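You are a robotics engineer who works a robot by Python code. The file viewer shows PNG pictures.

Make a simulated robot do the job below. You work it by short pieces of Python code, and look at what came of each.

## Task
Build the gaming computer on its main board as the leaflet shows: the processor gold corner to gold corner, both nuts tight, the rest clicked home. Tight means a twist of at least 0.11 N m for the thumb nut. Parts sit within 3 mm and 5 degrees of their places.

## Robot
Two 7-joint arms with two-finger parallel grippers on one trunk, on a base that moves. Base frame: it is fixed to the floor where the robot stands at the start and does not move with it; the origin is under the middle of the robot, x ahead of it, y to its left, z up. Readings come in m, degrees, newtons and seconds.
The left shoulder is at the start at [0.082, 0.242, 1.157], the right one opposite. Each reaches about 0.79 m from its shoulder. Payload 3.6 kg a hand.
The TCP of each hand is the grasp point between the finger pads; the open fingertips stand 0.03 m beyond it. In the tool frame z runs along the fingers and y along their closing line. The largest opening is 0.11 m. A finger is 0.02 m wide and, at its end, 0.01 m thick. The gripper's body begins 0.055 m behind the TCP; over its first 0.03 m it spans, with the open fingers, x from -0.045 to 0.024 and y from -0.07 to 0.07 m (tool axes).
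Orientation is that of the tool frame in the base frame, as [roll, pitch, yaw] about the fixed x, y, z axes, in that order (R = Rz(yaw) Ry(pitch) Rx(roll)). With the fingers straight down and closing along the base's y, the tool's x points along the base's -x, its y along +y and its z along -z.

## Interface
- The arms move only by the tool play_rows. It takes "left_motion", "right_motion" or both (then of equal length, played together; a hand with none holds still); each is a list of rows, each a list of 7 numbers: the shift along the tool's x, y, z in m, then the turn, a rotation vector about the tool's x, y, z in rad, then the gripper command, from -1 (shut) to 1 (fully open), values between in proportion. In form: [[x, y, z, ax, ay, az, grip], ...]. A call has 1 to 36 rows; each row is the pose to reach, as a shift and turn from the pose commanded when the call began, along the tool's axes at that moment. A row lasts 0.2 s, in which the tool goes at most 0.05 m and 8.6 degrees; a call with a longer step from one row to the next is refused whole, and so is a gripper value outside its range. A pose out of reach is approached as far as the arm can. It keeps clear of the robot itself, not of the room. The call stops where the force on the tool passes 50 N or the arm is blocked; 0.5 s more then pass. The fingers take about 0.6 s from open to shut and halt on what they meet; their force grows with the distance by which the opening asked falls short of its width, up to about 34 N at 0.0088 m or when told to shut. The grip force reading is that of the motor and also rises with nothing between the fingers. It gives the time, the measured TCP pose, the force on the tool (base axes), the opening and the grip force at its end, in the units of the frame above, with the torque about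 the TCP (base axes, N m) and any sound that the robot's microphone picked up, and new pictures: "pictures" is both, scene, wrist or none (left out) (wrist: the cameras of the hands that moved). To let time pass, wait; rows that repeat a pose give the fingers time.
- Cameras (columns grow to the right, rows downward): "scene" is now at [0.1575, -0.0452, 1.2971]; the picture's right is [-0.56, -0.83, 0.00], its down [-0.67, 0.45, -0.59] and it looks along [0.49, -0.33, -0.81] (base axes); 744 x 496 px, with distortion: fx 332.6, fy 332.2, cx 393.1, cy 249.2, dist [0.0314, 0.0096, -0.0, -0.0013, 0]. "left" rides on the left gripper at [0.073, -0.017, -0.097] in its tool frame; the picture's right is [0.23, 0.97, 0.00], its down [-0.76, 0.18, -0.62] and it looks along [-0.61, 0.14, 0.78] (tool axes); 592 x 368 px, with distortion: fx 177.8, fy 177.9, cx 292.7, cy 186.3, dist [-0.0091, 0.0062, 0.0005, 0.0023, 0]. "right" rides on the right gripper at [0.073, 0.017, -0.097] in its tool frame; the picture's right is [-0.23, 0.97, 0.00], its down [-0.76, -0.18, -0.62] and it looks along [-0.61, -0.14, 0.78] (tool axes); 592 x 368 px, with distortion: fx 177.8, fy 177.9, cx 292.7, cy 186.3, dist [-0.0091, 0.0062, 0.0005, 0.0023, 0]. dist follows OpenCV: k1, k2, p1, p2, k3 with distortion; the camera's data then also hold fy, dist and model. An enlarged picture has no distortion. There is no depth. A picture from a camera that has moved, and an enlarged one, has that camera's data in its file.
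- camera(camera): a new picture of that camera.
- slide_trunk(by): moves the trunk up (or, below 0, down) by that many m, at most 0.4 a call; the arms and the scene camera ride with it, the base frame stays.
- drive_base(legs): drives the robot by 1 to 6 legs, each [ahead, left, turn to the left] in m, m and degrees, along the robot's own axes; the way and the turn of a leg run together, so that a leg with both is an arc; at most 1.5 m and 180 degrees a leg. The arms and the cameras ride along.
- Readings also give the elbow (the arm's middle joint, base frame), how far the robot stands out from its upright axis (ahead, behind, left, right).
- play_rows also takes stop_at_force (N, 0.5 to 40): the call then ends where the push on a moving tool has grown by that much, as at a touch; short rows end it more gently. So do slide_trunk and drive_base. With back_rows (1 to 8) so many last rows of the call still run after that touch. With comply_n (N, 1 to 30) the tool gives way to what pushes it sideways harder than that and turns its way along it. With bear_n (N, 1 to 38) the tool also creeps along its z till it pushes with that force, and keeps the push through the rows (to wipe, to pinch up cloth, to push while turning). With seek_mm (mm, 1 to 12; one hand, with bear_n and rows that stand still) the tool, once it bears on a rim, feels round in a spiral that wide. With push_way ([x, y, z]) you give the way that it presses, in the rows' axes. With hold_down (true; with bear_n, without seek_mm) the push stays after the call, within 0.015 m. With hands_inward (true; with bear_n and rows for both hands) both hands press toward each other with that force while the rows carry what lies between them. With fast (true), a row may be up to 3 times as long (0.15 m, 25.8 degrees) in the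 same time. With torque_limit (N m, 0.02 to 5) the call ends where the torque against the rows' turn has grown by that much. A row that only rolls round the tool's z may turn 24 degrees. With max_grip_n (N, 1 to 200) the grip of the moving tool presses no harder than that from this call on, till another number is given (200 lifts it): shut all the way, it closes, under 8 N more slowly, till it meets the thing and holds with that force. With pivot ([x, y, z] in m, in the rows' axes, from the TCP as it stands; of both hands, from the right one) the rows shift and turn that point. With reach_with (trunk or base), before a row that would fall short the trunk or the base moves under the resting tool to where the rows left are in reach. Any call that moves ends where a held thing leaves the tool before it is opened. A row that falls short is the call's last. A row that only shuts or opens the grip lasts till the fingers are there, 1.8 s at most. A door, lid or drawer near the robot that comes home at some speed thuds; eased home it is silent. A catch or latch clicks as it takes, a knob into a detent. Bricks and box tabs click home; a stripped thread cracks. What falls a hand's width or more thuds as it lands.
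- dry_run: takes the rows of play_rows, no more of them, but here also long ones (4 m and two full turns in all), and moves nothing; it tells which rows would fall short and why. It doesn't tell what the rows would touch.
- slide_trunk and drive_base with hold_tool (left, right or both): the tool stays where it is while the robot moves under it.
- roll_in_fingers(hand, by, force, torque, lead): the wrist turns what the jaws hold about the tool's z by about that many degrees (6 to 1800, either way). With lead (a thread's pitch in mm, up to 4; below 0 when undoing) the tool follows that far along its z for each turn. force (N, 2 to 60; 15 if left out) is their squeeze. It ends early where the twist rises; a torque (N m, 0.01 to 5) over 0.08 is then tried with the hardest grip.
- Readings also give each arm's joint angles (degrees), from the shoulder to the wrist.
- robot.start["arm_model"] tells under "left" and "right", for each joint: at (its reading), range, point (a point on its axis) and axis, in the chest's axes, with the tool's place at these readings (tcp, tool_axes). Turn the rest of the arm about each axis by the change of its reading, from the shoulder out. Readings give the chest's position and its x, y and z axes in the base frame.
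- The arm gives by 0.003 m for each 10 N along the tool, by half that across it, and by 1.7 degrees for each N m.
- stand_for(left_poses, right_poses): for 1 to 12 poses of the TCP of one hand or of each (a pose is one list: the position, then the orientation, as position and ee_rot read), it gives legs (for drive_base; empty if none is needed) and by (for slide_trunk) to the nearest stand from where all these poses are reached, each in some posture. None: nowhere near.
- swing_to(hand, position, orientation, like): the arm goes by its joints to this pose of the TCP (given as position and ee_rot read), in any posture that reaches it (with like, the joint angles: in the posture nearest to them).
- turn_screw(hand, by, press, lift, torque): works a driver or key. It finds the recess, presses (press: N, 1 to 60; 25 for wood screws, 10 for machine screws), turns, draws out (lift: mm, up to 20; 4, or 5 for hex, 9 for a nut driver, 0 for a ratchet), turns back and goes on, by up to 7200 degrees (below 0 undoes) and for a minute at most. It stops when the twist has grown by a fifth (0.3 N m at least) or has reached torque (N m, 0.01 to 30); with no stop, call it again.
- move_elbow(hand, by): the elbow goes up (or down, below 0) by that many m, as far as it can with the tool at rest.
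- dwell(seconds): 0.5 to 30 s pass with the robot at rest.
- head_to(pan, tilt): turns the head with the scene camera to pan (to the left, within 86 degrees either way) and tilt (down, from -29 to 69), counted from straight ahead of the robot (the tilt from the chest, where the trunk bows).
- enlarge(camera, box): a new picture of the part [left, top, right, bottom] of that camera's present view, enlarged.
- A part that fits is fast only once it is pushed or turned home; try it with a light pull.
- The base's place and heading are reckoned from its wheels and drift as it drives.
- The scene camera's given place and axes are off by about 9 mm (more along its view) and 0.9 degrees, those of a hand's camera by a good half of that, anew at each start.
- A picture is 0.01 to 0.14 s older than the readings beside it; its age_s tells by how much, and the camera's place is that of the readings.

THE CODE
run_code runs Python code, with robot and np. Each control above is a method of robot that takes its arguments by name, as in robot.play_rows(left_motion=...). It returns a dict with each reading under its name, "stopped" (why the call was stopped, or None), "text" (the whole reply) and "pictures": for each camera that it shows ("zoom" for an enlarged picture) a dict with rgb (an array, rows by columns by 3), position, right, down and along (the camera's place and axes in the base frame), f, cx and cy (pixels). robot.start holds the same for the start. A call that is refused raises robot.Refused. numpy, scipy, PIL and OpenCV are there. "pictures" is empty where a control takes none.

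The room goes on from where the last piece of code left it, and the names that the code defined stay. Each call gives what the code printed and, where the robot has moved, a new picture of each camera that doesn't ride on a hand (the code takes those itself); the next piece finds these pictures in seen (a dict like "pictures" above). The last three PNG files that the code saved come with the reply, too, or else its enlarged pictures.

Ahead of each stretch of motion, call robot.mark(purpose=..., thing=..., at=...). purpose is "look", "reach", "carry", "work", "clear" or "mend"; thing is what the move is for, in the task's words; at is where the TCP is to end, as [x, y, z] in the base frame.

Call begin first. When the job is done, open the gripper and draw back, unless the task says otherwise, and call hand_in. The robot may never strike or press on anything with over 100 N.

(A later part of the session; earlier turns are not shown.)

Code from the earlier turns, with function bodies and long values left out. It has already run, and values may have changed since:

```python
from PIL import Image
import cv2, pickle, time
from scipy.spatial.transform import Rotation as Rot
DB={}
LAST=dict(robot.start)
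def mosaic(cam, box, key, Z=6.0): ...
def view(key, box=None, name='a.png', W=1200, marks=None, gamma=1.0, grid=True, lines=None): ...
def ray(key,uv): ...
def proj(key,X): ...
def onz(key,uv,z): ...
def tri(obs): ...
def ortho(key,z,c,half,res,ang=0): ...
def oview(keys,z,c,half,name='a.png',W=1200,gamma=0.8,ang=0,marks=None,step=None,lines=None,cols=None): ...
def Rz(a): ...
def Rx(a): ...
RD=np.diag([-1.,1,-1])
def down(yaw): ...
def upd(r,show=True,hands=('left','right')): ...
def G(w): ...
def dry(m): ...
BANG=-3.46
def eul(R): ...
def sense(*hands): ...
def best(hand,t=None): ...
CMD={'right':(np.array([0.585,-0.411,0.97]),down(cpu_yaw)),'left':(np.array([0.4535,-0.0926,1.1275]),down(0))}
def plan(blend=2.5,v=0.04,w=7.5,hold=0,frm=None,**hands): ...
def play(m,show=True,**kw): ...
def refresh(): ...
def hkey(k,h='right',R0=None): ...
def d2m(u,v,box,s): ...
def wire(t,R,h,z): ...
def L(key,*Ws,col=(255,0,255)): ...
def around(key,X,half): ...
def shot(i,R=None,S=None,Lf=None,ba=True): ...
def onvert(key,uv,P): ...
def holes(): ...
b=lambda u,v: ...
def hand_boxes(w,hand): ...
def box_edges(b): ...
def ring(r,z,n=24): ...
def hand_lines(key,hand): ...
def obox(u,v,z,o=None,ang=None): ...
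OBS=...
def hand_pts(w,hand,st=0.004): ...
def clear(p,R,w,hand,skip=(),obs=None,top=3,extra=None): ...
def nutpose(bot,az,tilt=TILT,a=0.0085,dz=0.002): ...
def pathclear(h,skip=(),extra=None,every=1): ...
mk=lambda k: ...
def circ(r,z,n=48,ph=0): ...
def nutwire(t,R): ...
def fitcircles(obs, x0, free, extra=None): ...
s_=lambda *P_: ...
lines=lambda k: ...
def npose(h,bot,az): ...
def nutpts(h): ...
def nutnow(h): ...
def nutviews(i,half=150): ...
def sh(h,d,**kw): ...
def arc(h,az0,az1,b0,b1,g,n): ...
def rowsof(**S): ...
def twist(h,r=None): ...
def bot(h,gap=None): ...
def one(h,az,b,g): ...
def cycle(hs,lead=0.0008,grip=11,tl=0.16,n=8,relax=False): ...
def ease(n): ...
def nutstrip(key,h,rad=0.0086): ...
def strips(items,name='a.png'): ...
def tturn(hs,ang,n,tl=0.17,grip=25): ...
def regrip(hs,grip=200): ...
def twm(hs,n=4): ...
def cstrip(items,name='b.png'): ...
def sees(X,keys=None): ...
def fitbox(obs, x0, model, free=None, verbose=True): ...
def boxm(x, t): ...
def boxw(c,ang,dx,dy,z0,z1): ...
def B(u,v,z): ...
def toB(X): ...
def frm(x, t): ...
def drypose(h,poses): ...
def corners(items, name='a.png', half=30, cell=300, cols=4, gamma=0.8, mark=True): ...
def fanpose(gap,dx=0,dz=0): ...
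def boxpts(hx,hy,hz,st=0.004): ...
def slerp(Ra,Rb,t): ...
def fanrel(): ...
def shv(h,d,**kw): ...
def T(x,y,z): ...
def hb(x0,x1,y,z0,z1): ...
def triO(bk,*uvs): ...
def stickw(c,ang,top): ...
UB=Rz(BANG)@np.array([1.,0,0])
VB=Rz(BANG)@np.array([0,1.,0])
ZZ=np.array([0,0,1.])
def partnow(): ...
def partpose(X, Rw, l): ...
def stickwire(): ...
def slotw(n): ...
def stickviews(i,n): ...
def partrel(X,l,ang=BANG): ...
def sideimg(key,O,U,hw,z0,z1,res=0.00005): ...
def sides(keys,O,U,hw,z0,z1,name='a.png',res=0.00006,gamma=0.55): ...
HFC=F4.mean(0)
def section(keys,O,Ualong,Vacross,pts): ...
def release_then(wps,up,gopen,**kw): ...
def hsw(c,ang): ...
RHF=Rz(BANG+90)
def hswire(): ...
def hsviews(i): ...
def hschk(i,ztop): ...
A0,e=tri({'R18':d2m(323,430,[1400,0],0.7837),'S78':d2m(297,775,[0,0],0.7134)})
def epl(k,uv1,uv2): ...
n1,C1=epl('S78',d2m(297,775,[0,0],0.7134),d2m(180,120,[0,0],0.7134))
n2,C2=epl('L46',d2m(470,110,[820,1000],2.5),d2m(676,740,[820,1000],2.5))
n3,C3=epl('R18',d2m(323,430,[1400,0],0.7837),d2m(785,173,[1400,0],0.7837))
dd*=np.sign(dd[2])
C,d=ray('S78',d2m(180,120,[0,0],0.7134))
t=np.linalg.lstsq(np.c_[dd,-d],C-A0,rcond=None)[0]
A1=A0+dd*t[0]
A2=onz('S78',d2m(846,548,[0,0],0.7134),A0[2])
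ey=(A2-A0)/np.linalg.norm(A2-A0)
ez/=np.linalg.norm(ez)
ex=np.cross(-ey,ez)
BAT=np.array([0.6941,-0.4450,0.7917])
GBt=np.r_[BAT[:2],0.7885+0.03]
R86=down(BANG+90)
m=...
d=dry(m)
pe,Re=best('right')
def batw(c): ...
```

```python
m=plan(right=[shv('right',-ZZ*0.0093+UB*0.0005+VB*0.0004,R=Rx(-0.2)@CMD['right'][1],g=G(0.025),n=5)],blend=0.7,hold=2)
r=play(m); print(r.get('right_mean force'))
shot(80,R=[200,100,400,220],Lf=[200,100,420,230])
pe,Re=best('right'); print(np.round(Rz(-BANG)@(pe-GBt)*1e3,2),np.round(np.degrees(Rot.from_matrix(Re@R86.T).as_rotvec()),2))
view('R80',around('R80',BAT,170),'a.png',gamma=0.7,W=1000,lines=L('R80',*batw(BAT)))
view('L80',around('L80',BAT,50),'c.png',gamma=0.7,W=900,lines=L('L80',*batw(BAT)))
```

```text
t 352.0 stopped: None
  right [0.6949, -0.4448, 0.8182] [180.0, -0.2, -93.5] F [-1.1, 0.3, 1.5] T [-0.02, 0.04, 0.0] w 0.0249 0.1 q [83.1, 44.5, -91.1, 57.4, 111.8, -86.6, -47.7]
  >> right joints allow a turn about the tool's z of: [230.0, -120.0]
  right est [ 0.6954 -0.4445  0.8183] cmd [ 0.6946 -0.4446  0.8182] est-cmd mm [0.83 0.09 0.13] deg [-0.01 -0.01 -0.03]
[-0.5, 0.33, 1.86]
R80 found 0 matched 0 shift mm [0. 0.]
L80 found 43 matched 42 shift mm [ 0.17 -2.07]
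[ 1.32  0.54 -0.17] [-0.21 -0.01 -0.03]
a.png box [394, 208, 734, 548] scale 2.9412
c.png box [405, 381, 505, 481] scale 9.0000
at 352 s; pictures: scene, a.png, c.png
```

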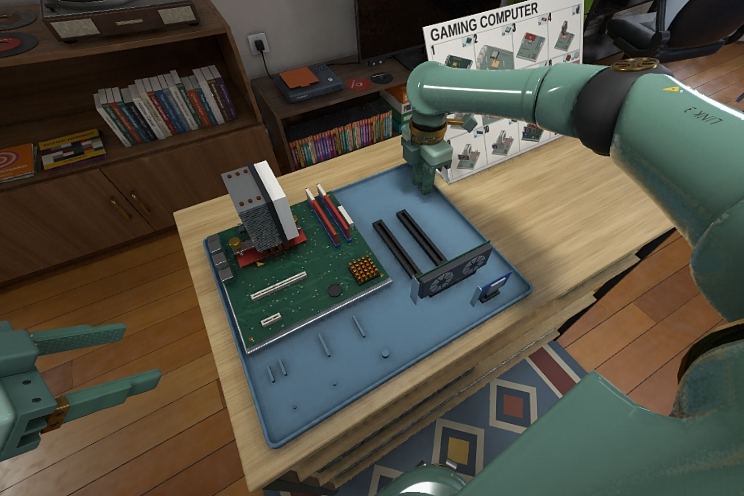

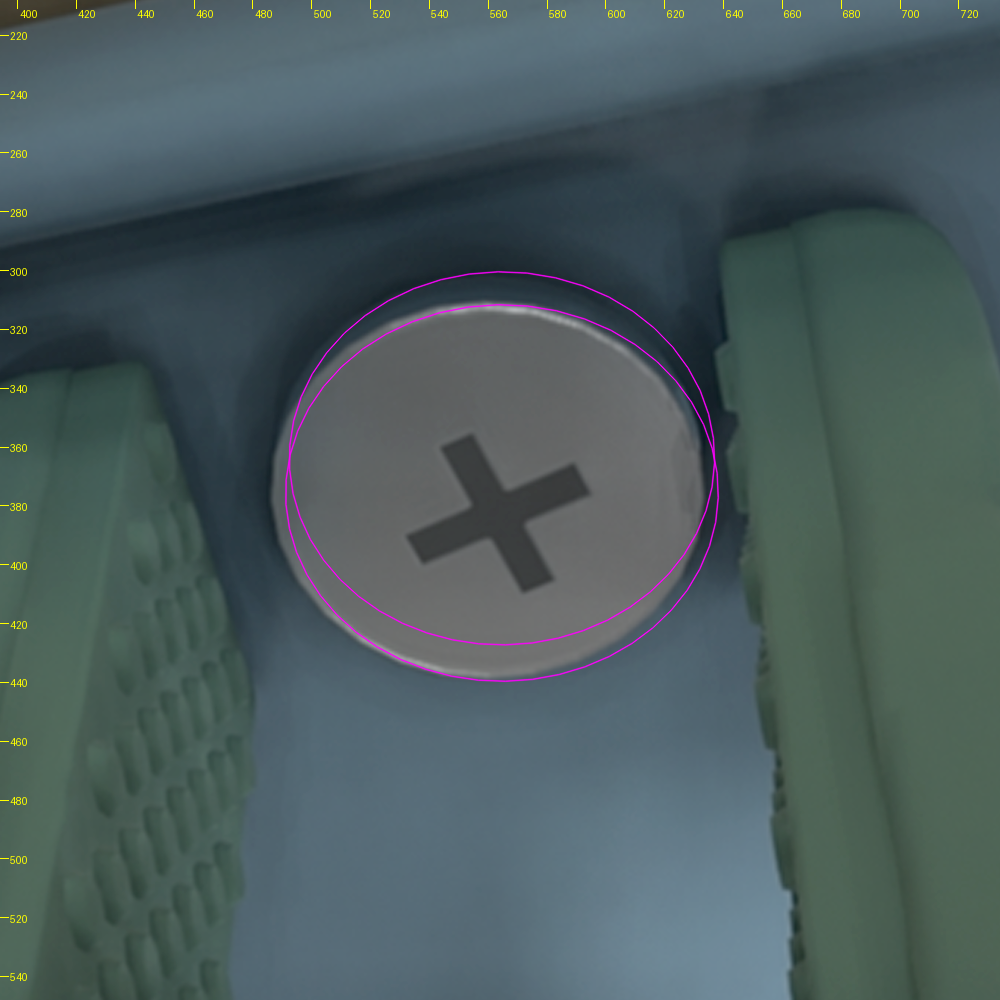

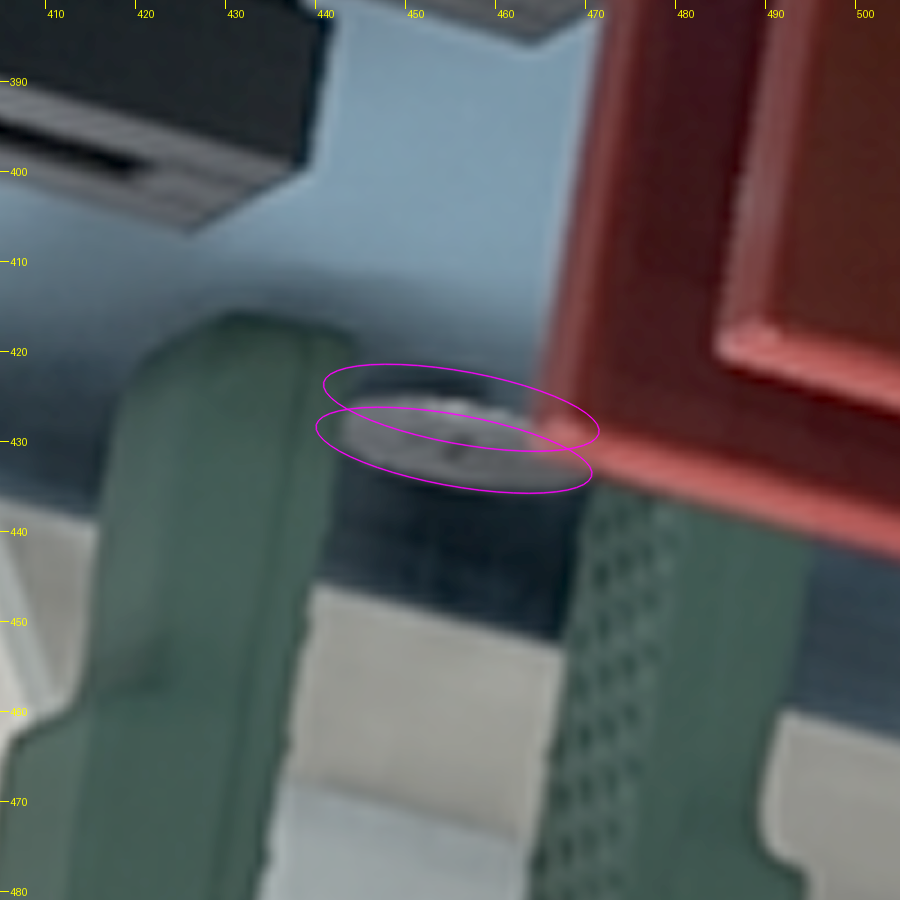

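```python
r=play({'right_motion':[[0,0,0,0,0,0,-1.0]]*2},max_grip_n=7)
shot(81,R=[230,120,340,200],ba=False)
robot.mark(purpose='carry',thing='battery',at=[0.5567,-0.158,0.8458])
m=plan(right=[shv('right',ZZ*0.006,n=3)],blend=0.7,hold=1); r=play(m)
shot(82,R=[230,120,340,200],ba=False)
r=robot.dwell(seconds=2); upd(r,True,['right']); sense('left','right')
shot(83,R=[230,120,340,200],Lf=[200,100,420,230],ba=False)
def handimg(k,z=-0.0268,half=0.014,res=0.00005):
    kk=hkey(k); return ortho(kk,z,(0,0),(half,half),res,0)
ims=[handimg(k) for k in('R81','R82','R83')]
Image.fromarray((255*(np.hstack(ims)/255.)**0.6).astype(np.uint8)).save('a.png')
def plus_c(im):
    g=cv2.GaussianBlur(im.astype(np.float32).mean(2),(0,0),1.5); c=g[160:400,160:400]; th=(np.percentile(c,8)+np.percentile(c,70))/2
    w=np.clip(th-c+4,0,8); ys,xs=np.mgrid[160:400,160:400]; return np.array([(w*xs).sum(),(w*ys).sum()])/w.sum()
print([np.round((plus_c(i)-280)*0.05,3) for i in ims])
view('L83',around('L83',BAT+ZZ*0.005,50),'c.png',gamma=0.7,W=900)
```

```text
t 353.4 stopped: None
  right [0.6951, -0.4444, 0.8182] [179.9, -0.2, -93.5] F [-1.5, 0.1, 1.3] T [0.01, -0.02, 0.03] w 0.0193 6.8 q [83.1, 44.3, -91.1, 57.2, 111.9, -86.8, -47.8]
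  >> right joints allow a turn about the tool's z of: [230.0, -120.0]
  right est [ 0.6953 -0.4443  0.8185] cmd [ 0.6946 -0.4446  0.8182] est-cmd mm [0.67 0.33 0.34] deg [0.06 0.12 0.  ]
R81 found 0 matched 0 shift mm [0. 0.]
t 354.5 stopped: None
  right [0.6936, -0.444, 0.8234] [179.9, -0.2, -93.5] F [-0.6, -0.1, -0.2] T [-0.01, 0.04, 0.03] w 0.0193 6.5 q [85.2, 45.2, -94.1, 58.9, 113.4, -86.1, -47.2]
  >> right joints allow a turn about the tool's z of: [230.0, -120.0]
  right est [ 0.6945 -0.4435  0.8238] cmd [ 0.6946 -0.4446  0.8242] est-cmd mm [-0.15  1.18 -0.36] deg [-0.01  0.11  0.01]
R82 found 0 matched 0 shift mm [0. 0.]
t 356.5 stopped: None
  right [0.6935, -0.4443, 0.8233] [179.9, -0.2, -93.5] F [1.0, -0.5, 0.2] T [0.01, 0.02, -0.02] w 0.0193 7.2 q [85.2, 45.1, -94.1, 58.8, 113.4, -86.2, -47.2]
R83 found 0 matched 0 shift mm [0. 0.]
L83 found 43 matched 42 shift mm [ 0.2  -2.08]
[array([-0.068, -0.773]), array([ 0.148, -0.518]), array([-0.073, -0.784])]
c.png box [402, 390, 502, 490] scale 9.0000
at 357 s; pictures: scene, a.png, c.png
```

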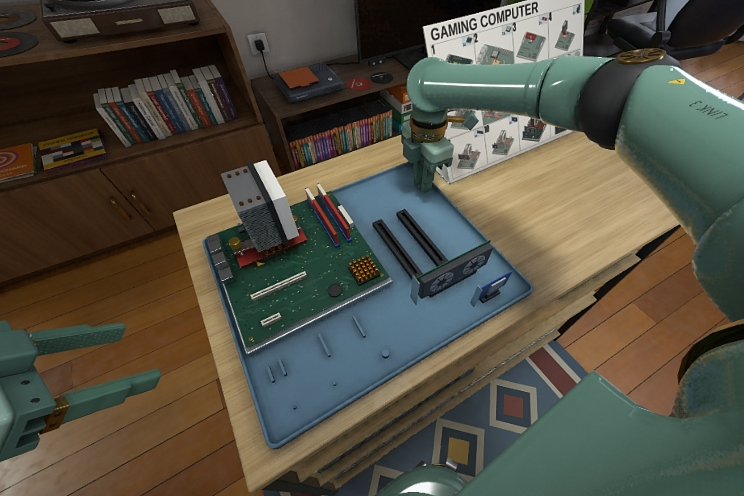

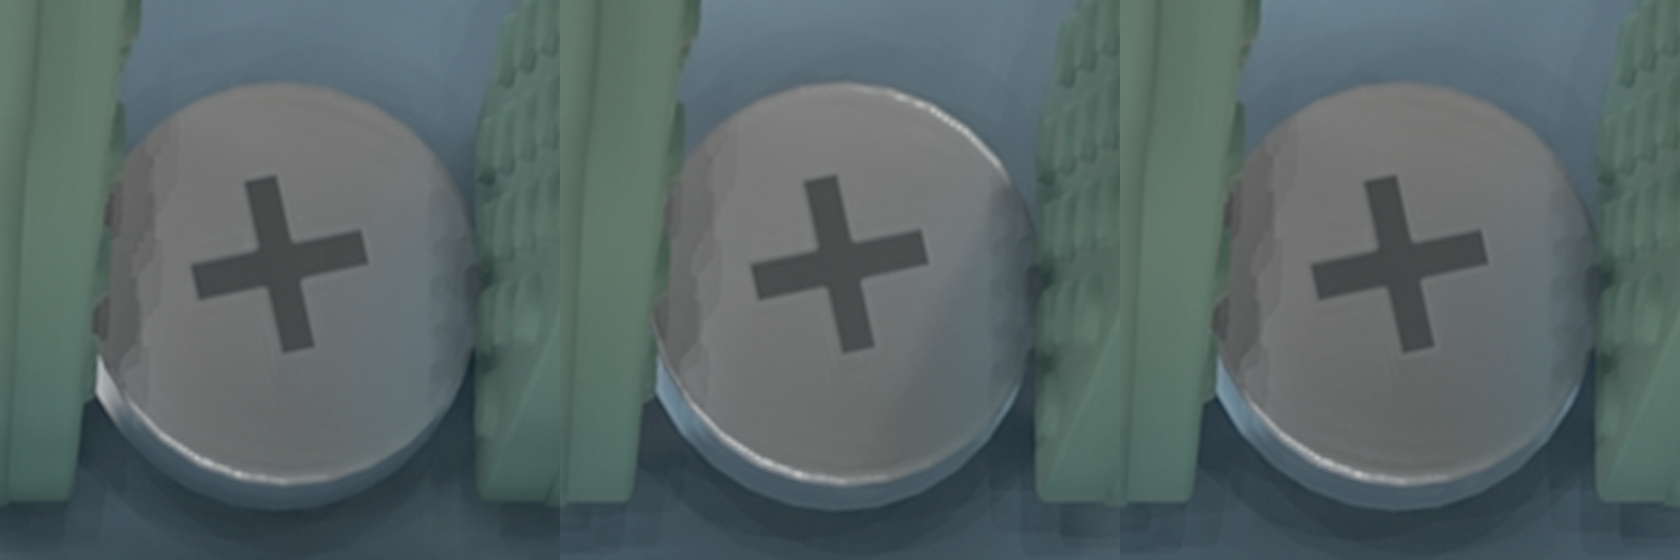

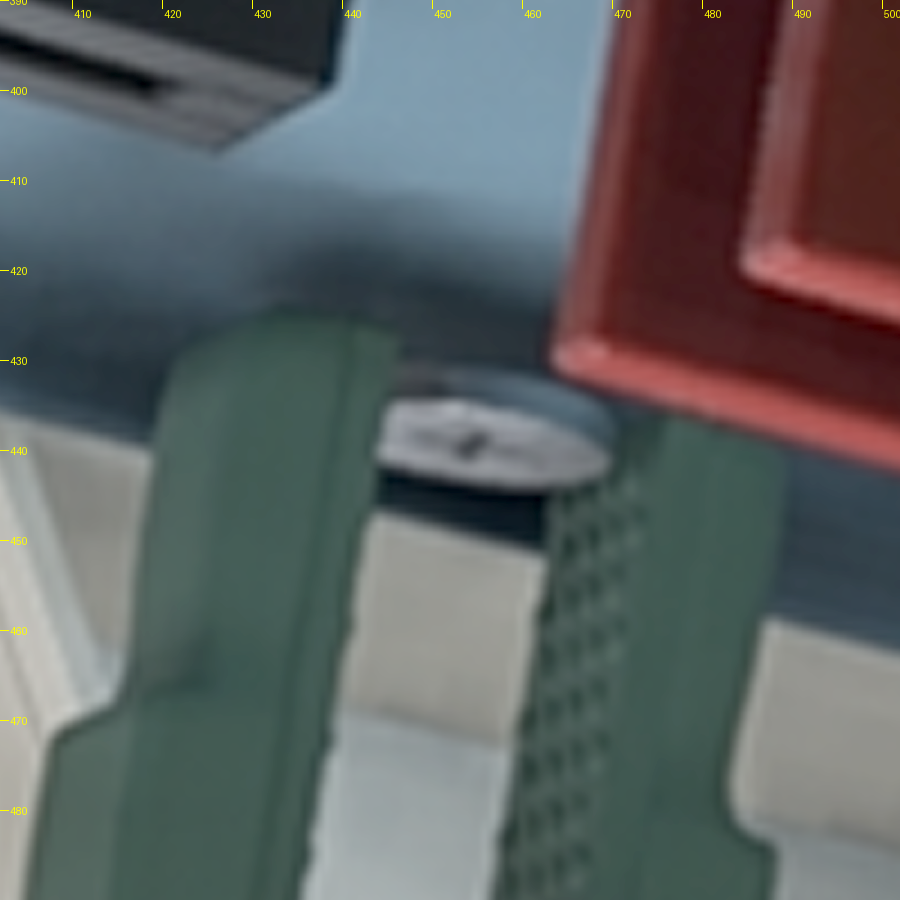

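```python
BH=np.array([0.5567,-0.1580,0.8157])
PH=RD.T@np.array([-0.00015,0,-0.0268]); PHR=RD.T.copy(); BB=np.array([0,0,-0.0032])
OBS['bathold']=obox([-0.012,0.012],[-0.012,0.012],[0.81,0.8157],o=BH)
p0=CMD['right'][0]; t3=partpose(BH+ZZ*0.0035,RHF,BB)
m=plan(right=[dict(p=p0+np.array([-0.012,0.012,0.016]),v=0.012),dict(p=np.array([0.615,-0.34,0.848]),v=0.028),dict(p=np.array([0.572,-0.262,0.870]),R=R86,v=0.028),dict(p=np.array([0.558,-0.178,0.870]),v=0.025),dict(p=t3['p']+ZZ*0.008,v=0.014),dict(**t3,v=0.005)],blend=1.6,hold=1)
d=dry(m); pathclear('right')
r=play(m)
shot(84,R=[100,0,500,260],S=[300,240,400,330],Lf=[200,100,420,230]); partrel(BH,BB,BANG+90)
def ring_(c,r_,z): return circ(r_,z)+np.r_[c[:2],0]
def batviews(i):
    c=partnow()[0]
    for k,nm,hf in(('R','a.png',130),('S','b.png',80),('L','c.png',55)):
        kk=k+str(i)
        if kk in DB: view(kk,around(kk,BH+ZZ*0.002,hf),nm,gamma=0.6,W=900,lines=L(kk,*batw(c))+L(kk,ring_(BH,0.01025,BH[2]),ring_(BH,0.012,BH[2]),col=(0,255,255)))
batviews(84)
```

```text
rows 19 | every row is in reach
right [(1, 8.2, 'floor', 'tip'), (2, 15.3, 'floor', 'tip'), (3, 21.4, 'floor', 'tip'), (4, 23.9, 'floor', 'tip'), (5, 14.2, 'holB', 'tip'), (6, 14.1, 'holB', 'tip'), (7, 17.1, 'holB', 'tip'), (8, 22.6, 'holA', 'tip'), (9, 29.2, 'holA', 'tip'), (10, 25.1, 'hs', 'tip'), (11, 9.0, 'hs', 'tip'), (12, 9.0, 'hs', 'tip'), (13, 9.0, 'hs', 'tip'), (14, 12.0, 'hs', 'tip'), (15, 15.8, 'bathold', 'tip'), (16, 9.5, 'bathold', 'tip'), (17, 5.1, 'bathold', 'tip'), (18, 3.5, 'bathold', 'tip'), (19, 3.5, 'bathold', 'tip')]
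t 360.5 stopped: None
  right [0.5572, -0.1579, 0.8478] [-179.8, 0.1, -93.4] F [0.3, -0.1, -0.1] T [0.02, 0.01, 0.0] w 0.0193 7.2 q [90.3, 31.7, -102.4, 105.7, 103.8, -90.2, 16.6]
  >> right joints allow a turn about the tool's z of: [160.0, -190.0]
  right est [ 0.5572 -0.1581  0.8465] cmd [ 0.5567 -0.1579  0.8492] est-cmd mm [ 0.52 -0.28 -2.68] deg [ 0.09 -0.19  0.01]
R84 found 41 matched 40 shift mm [0.43 0.32]
S84 found 9 matched 8 shift mm [ 0.3  -0.01]
L84 found 27 matched 26 shift mm [ 0.21 -1.89]
part point rel. target mm [-0.07 -0.71  1.33] rot [-0.15 -0.08  0.01]
a.png box [1036, 837, 1296, 1097] scale 3.4615
b.png box [126, 215, 286, 375] scale 5.6250
c.png box [287, 194, 397, 304] scale 8.1818
at 360 s; pictures: scene, a.png, b.png, c.png
```

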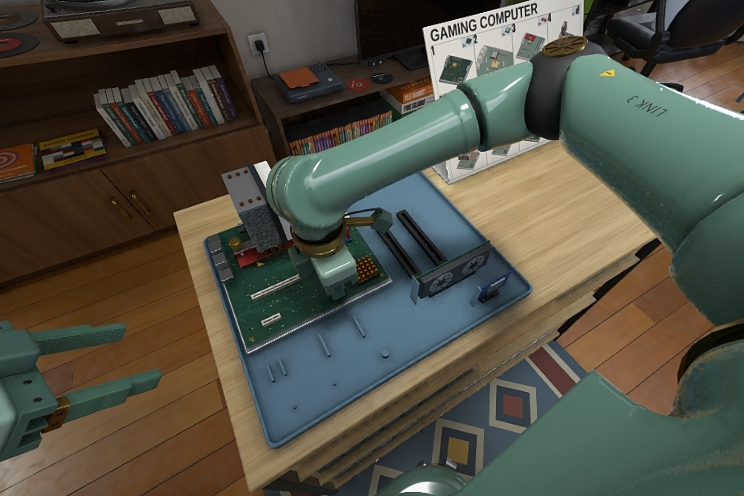

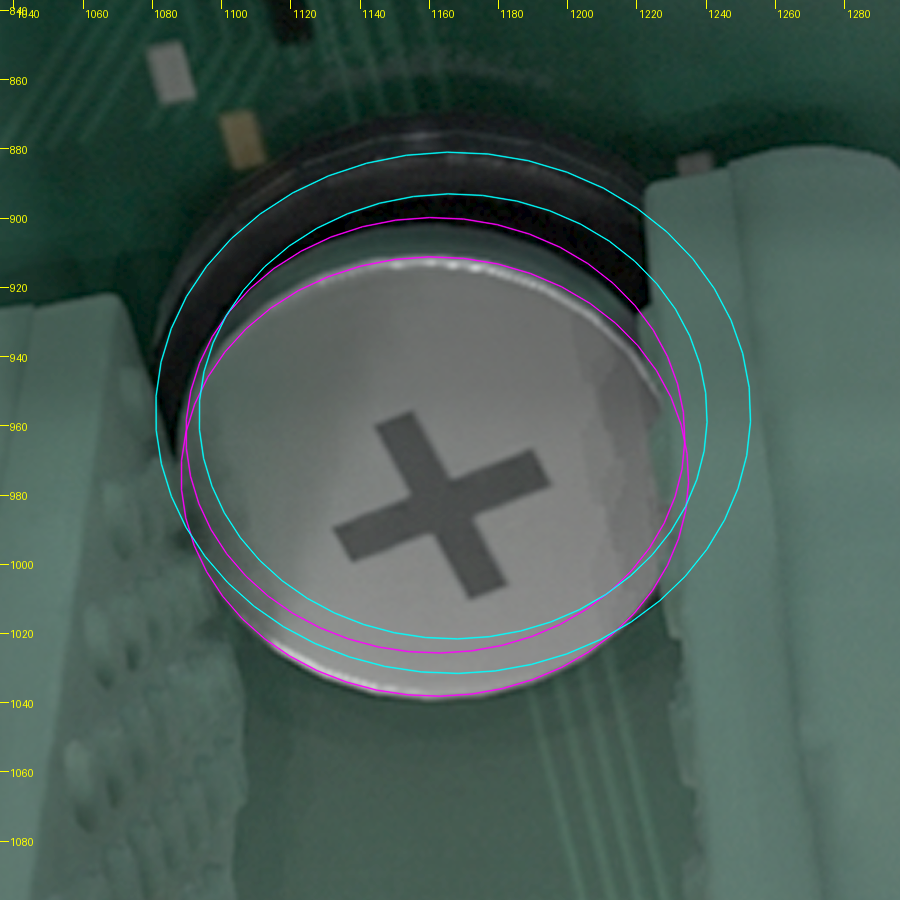

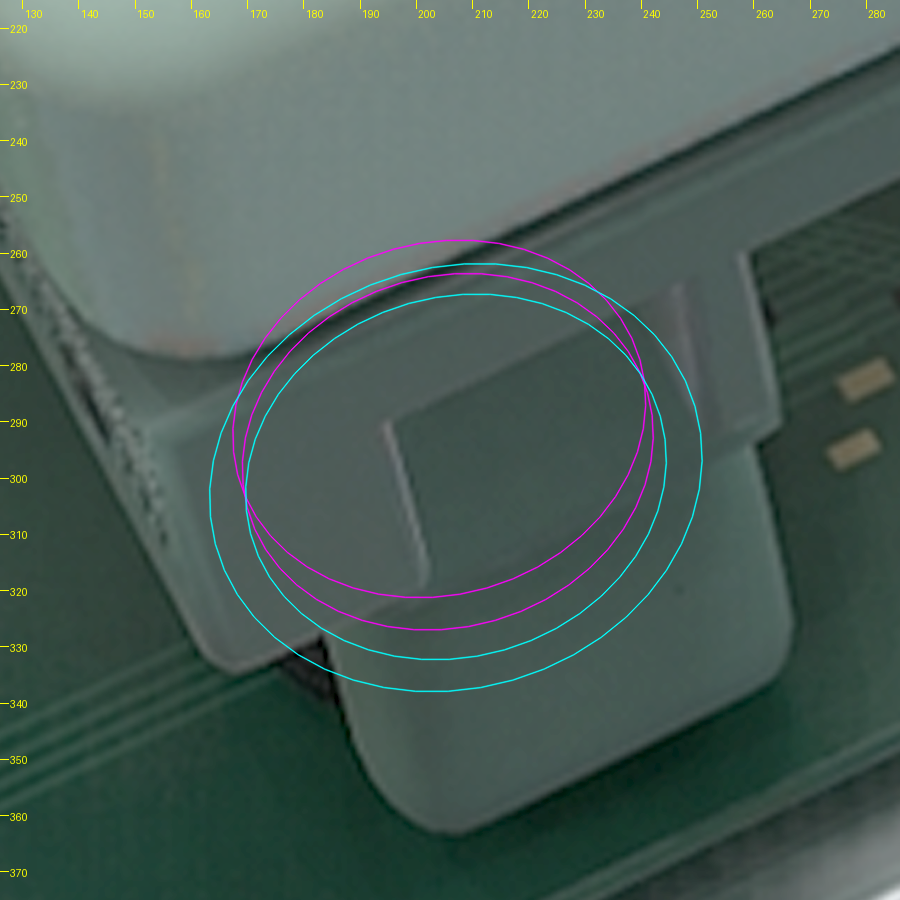

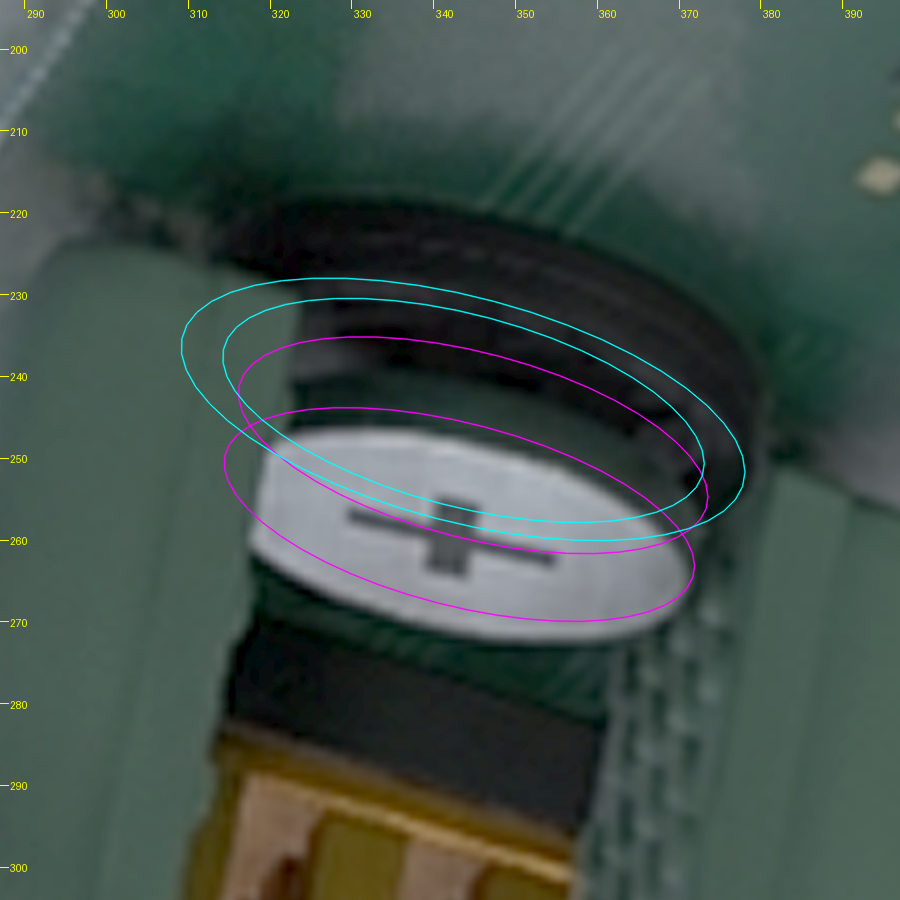

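```python
def enh(key,X,half,name,lines=None,W=900,lo=None,hi=None,gamma=0.5):
    p=dict(DB[key]); b=around(key,X,half); c=p['rgb'][max(0,b[1]):b[3],max(0,b[0]):b[2]]
    l=np.percentile(c,0.5) if lo is None else lo; h=np.percentile(c,97) if hi is None else hi
    p['rgb']=(255*np.clip((p['rgb'].astype(np.float32)-l)/(h-l),0,1)**gamma).astype(np.uint8); view(p,b,name,W=W,lines=lines)
enh('L84',BH+ZZ*0.002,55,'a.png',hi=70,gamma=0.7)
enh('L79',BH,55,'b.png',hi=110,gamma=0.7,lines=L('L79',ring_(BH,0.01025,BH[2]),ring_(BH,0.012,BH[2]),col=(0,255,255)))
enh('R84',BH+ZZ*0.002,130,'c.png',hi=80,gamma=0.7)
```

```text
a.png box [287, 194, 397, 304] scale 8.1818
b.png box [288, 189, 398, 299] scale 8.1818
c.png box [1036, 837, 1296, 1097] scale 3.4615
at 360 s; pictures: a.png, b.png, c.png
```

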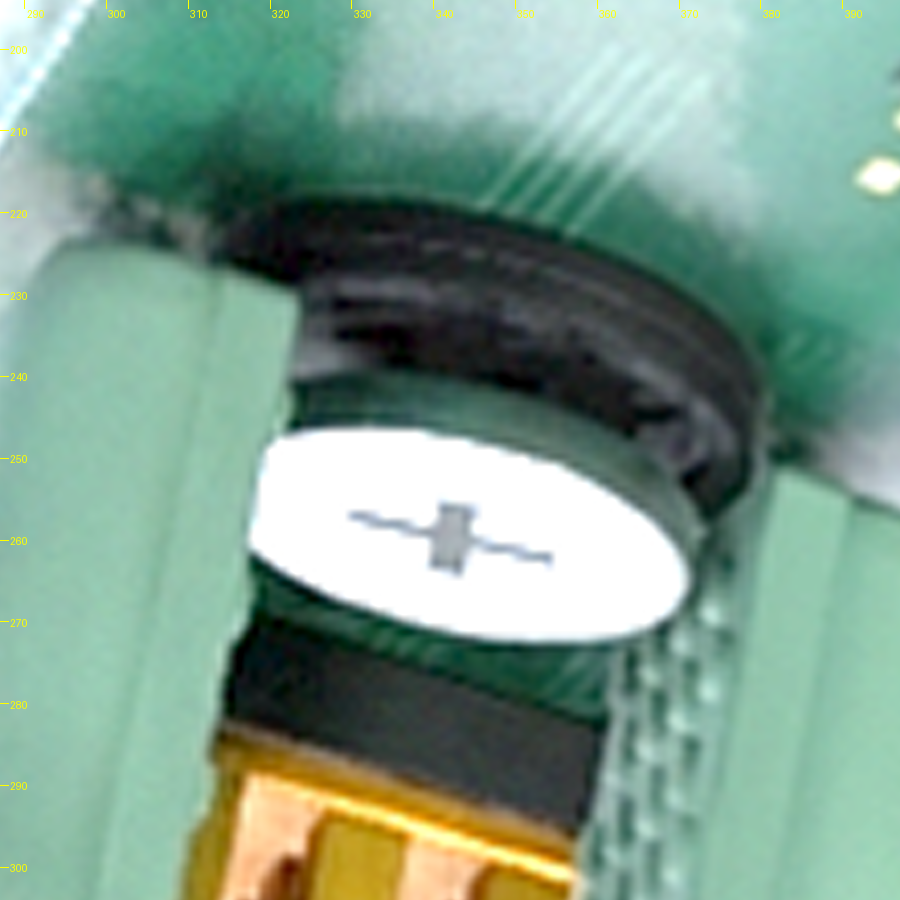

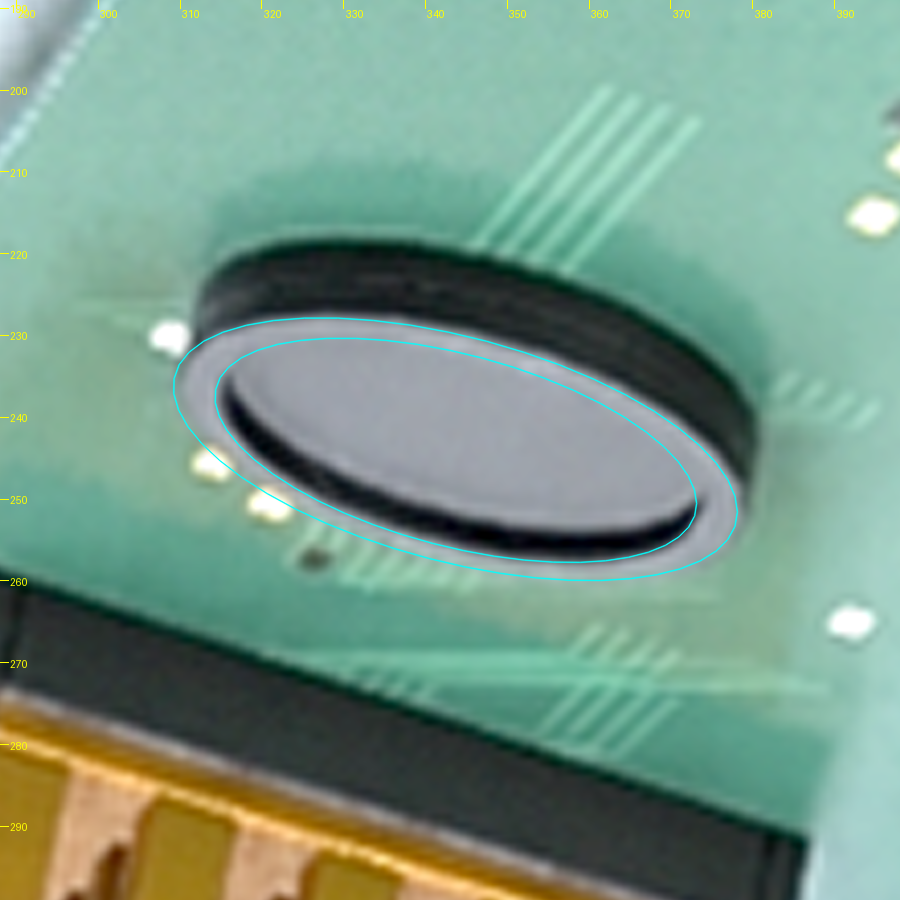

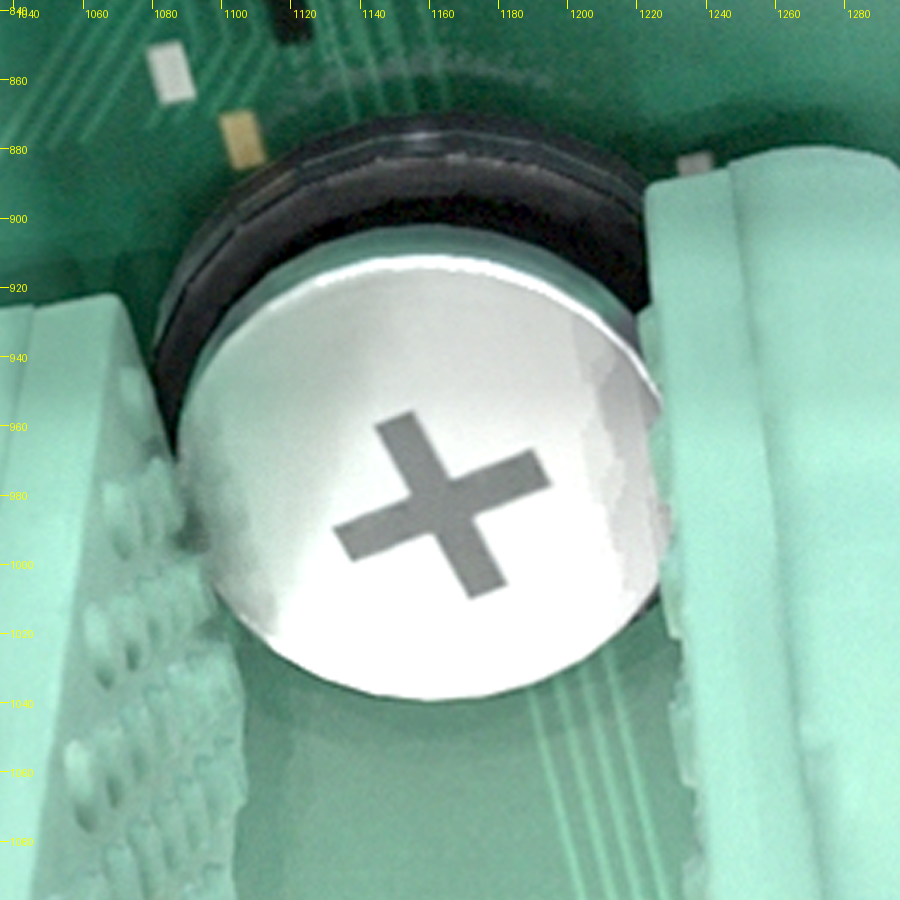

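```python
bL=([287,194],8.1818); bR=([1036,837],3.4615)
oL=[d2m(*p,*bL) for p in[(300,432),(380,427),(480,440),(580,475),(660,525),(688,575),(665,618),(600,638),(520,640),(420,624),(320,590),(262,558)]]
oR=[d2m(*p,*bR) for p in[(240,622),(300,668),(375,694),(432,701),(500,694),(580,666),(640,620),(178,460)]]
oRb=[d2m(*p,*bR) for p in[(220,340),(300,258),(365,230),(430,224),(500,233),(580,270)]]
c0=partnow()[0]
cb,Rb=fitcircles([('L84',0.0098,-0.0001,oL),('R84',0.0099,-0.0002,oR),('R84',0.0099,-0.003,oRb)],np.r_[c0,0,0],[0,1,2])
print(np.round((cb-c0)*1e3,2),'rel holder',np.round(Rz(-BANG)@(cb-BH)*1e3,2))
cb2,Rb=fitcircles([('L84',0.0098,-0.0001,oL),('R84',0.0099,-0.0002,oR),('R84',0.0099,-0.003,oRb)],np.r_[c0,0.001,0.001],[0,1,2,3,4])
print(np.round((cb2-c0)*1e3,2),np.degrees(Rot.from_matrix(Rb).as_rotvec()))
# holder ring from several views
bk=oview(['R84','R76','R55','L79'],0.8157,BH,(0.014,0.014),'a.png',W=1000,cols=2,gamma=0.5,step=2,ang=BANG,lines=[(ring_(BH,0.01025,BH[2]),(0,255,255)),(ring_(BH,0.012,BH[2]),(0,255,255))])
pe,Re=best('right'); print(pe,LAST['right_position'])
w=LAST['right_gripper_width']/2
its=[('L84',pe+Re@np.array([-0.01,s*w,0.03])) for s in(1,-1)]+[('R84',pe+Re@np.array([0.01,s*w,0.03])) for s in(1,-1)]
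cf=corners(its,name='b.png',half=16,gamma=0.6)
```

```text
res [ 0.1  0.7  1.2  1.3  1.4  0.8  0.1  0.1  0.4  0.7  1.   1.3  0.4  0.6  0.2  0.4  0.4  1.4  2.1  1.4 -0.9  1.   1.8  1.2  0.8 -0.1]
[-0.07 -0.24  0.99] rel holder [ 0.64 -0.31  5.52]
res [ 0.5  1.   1.4  1.3  1.2  0.6  0.3  0.4  0.6  0.8  1.   1.2  0.6  0.8  0.3  0.4  0.3  1.2  1.9  1.2 -1.   0.9  1.7  1.2  0.9  0. ]
[-0.05 -0.24  1.  ] [0.2161 0.7666 0.    ]
a.png mm/px 0.0560 cell 500 500 centre [ 0.5567 -0.158 ]
[ 0.5573 -0.158   0.847 ] [0.5572, -0.1579, 0.8478]
at 360 s; pictures: a.png, b.png
```

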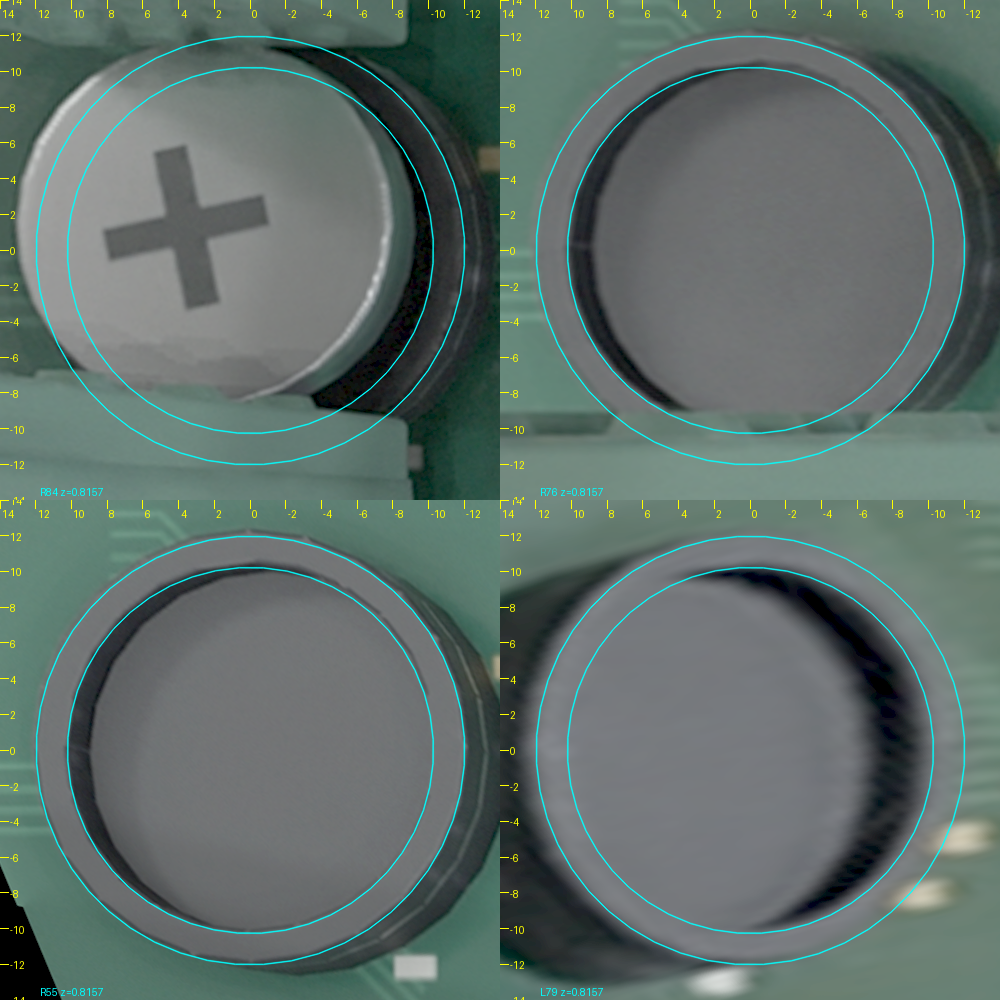

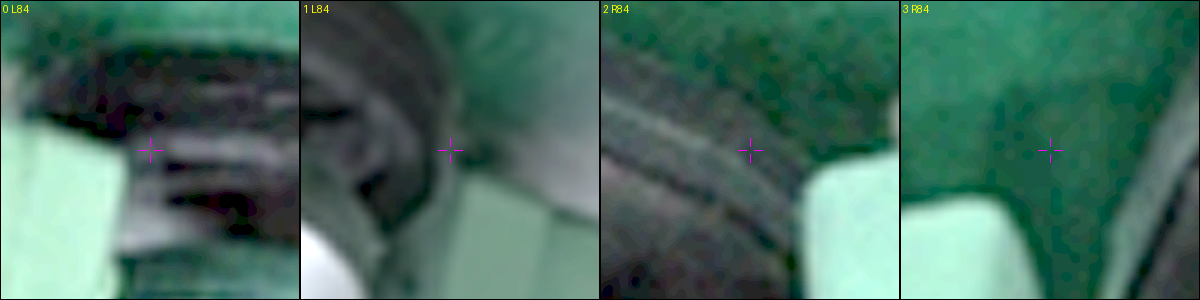

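```python
pe,Re=best('right'); PH=Re.T@(cb-pe); print(PH*1e3); BH=BH+UB*0.0001
m=plan(right=[shv('right',-UB*0.0006+VB*0.0003-ZZ*0.0016,n=2)],blend=0.5,hold=1)
r=play(m)
def autocircle(key,c,r_,z,angs,sign,w=5):
    # edge points along the radial direction near a projected circle; sign: +1 bright inside
    g=cv2.GaussianBlur(DB[key]['rgb'].astype(np.float32).mean(2),(0,0),0.8); from scipy.ndimage import map_coordinates as mc
    out=[]
    for a in np.radians(angs):
        P=lambda a:proj(key,c+np.array([r_*np.cos(a),r_*np.sin(a),z])); p=P(a); t=P(a+0.01)-P(a-0.01); n=np.array([t[1],-t[0]]); n/=np.linalg.norm(n)
        if n@(p-proj(key,c+np.array([0,0,z])))<0: n=-n
        s=np.arange(-w,w,0.1); v=mc(g,[p[1]+s*n[1],p[0]+s*n[0]],order=1); d=-sign*np.gradient(v); out.append(p+n*s[d.argmax()])
    return out
def batfit(i):
    c0=partnow()[0]
    oL=autocircle('L%d'%i,c0,0.0098,-0.0001,[-110,-90,-70,-50,-30,-10,20,45,70,90,110,130],1)
    oR=autocircle('R%d'%i,c0,0.0099,-0.0002,[30,45,60,75,90,105,120],1)
    cb,_=fitcircles([('L%d'%i,0.0098,-0.0001,oL),('R%d'%i,0.0099,-0.0002,oR)],np.r_[c0,0,0],[0,1,2])
    print('battery top rel holder mm',np.round(Rz(-BANG)@(cb-BH)*1e3,2),' by hand pose',np.round(Rz(-BANG)@(c0-BH)*1e3,2)); return cb
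shot(85,R=[100,0,500,260],Lf=[200,100,420,230]); cb=batfit(85); batviews(85)
```

```text
[ 0.3887  0.0577 25.8052]
t 361.3 stopped: None
  right [0.5556, -0.1571, 0.8465] [-179.8, 0.1, -93.4] F [1.1, 0.0, -1.3] T [0.03, -0.03, 0.0] w 0.0193 7.4 q [90.3, 31.6, -102.4, 105.7, 103.7, -90.1, 16.8]
  >> right joints allow a turn about the tool's z of: [160.0, -190.0]
  right est [ 0.5561 -0.1571  0.8466] cmd [ 0.5561 -0.1575  0.8476] est-cmd mm [-0.07  0.4  -1.01] deg [ 0.09 -0.17 -0.01]
R85 found 42 matched 41 shift mm [ 0.78 -0.23]
L85 found 25 matched 24 shift mm [ 0.16 -1.78]
res [ 0.5  0.8  0.5  0.4 -0.   0.1  0.5  0.5  0.7  0.2 -0.2  0.5 -0.3 -0.1  0.3 -0.3 -0.  -0.   0.3]
battery top rel holder mm [0.17 0.38 4.75]  by hand pose [0.13 0.38 4.93]
a.png box [1031, 835, 1291, 1095] scale 3.4615
c.png box [287, 195, 397, 305] scale 8.1818
at 361 s; pictures: scene, a.png, c.png
```

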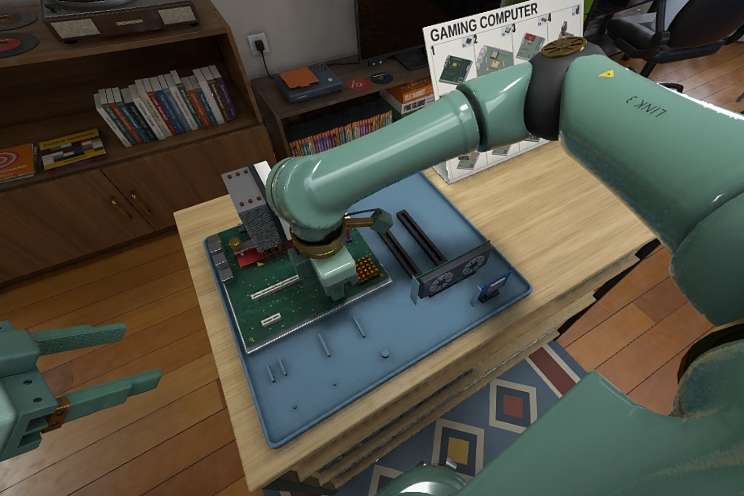

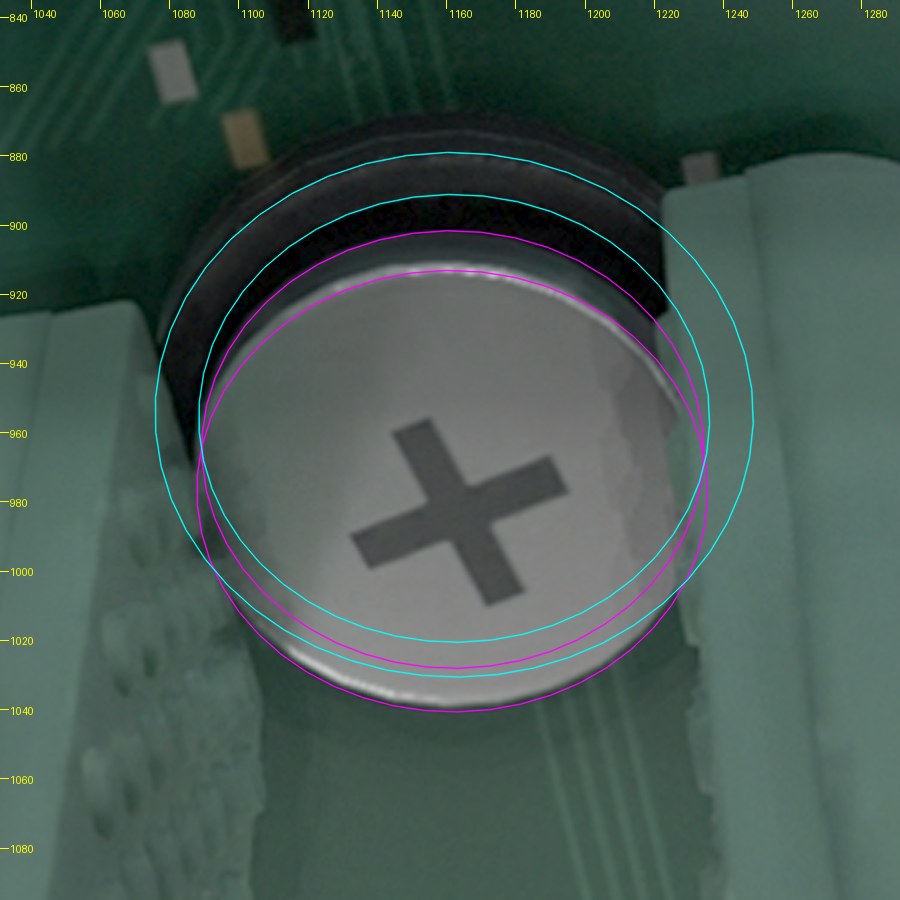

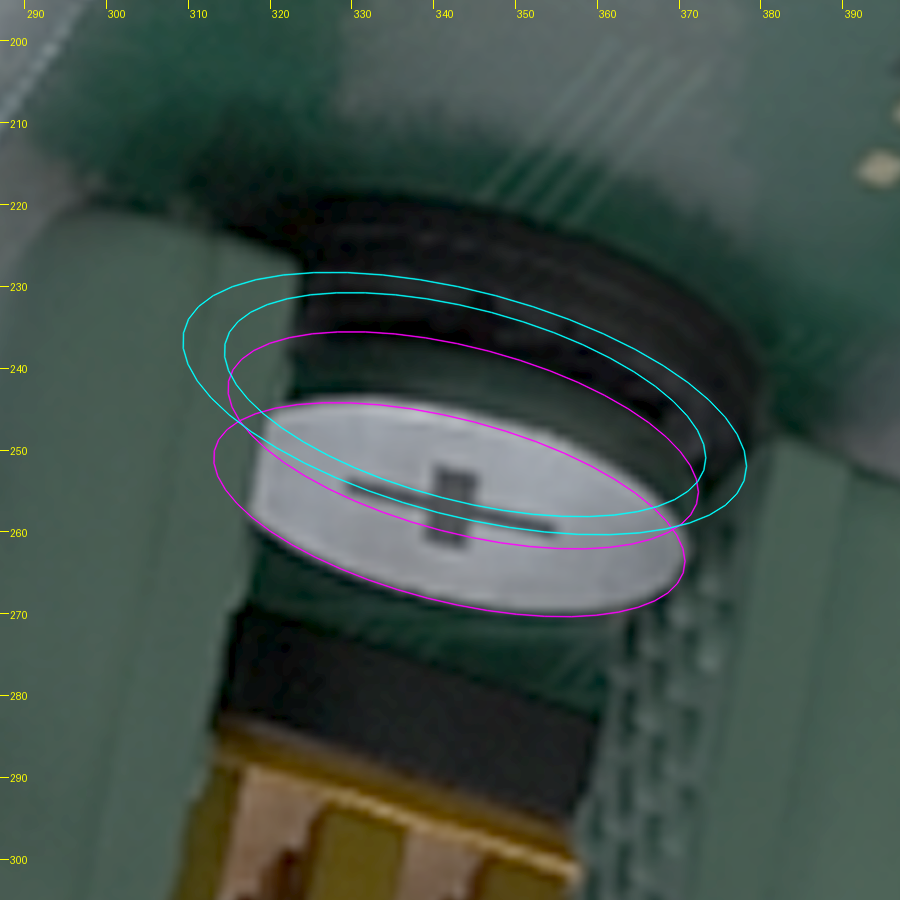

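```python
m=plan(right=[shv('right',-UB*0.0001-VB*0.0004-ZZ*0.0019,n=2)],blend=0.5,hold=2)
r=play(m); print(r.get('right_mean force'))
shot(86,R=[100,0,500,260],Lf=[200,100,420,230]); cb=batfit(86); batviews(86)
```

```text
t 362.4 stopped: None
  right [0.557, -0.1561, 0.8454] [-179.9, 0.0, -93.4] F [-0.6, -1.1, 3.3] T [-0.05, 0.05, 0.03] w 0.0193 6.8 q [90.2, 31.6, -102.5, 105.7, 103.6, -90.1, 16.7]
  >> right joints allow a turn about the tool's z of: [160.0, -190.0]
  right est [ 0.5574 -0.1572  0.8453] cmd [ 0.556  -0.1579  0.8457] est-cmd mm [ 1.39  0.75 -0.4 ] deg [ 0.02 -0.15 -0.02]
[-0.15, -1.08, 3.44]
R86 found 39 matched 38 shift mm [-0.76 -0.2 ]
L86 found 27 matched 26 shift mm [ 0.17 -1.81]
res [ 0.7  0.8  0.5  0.5 -0.   0.1  0.4  0.4  0.6  0.1  0.4  0.5 -0.5 -0.1  0.3  0.4 -0.1 -0.2  0. ]
battery top rel holder mm [-0.39  0.01  4.02]  by hand pose [-0.44  0.02  4.2 ]
a.png box [1028, 841, 1288, 1101] scale 3.4615
c.png box [288, 195, 398, 305] scale 8.1818
at 362 s; pictures: scene, a.png, c.png
```

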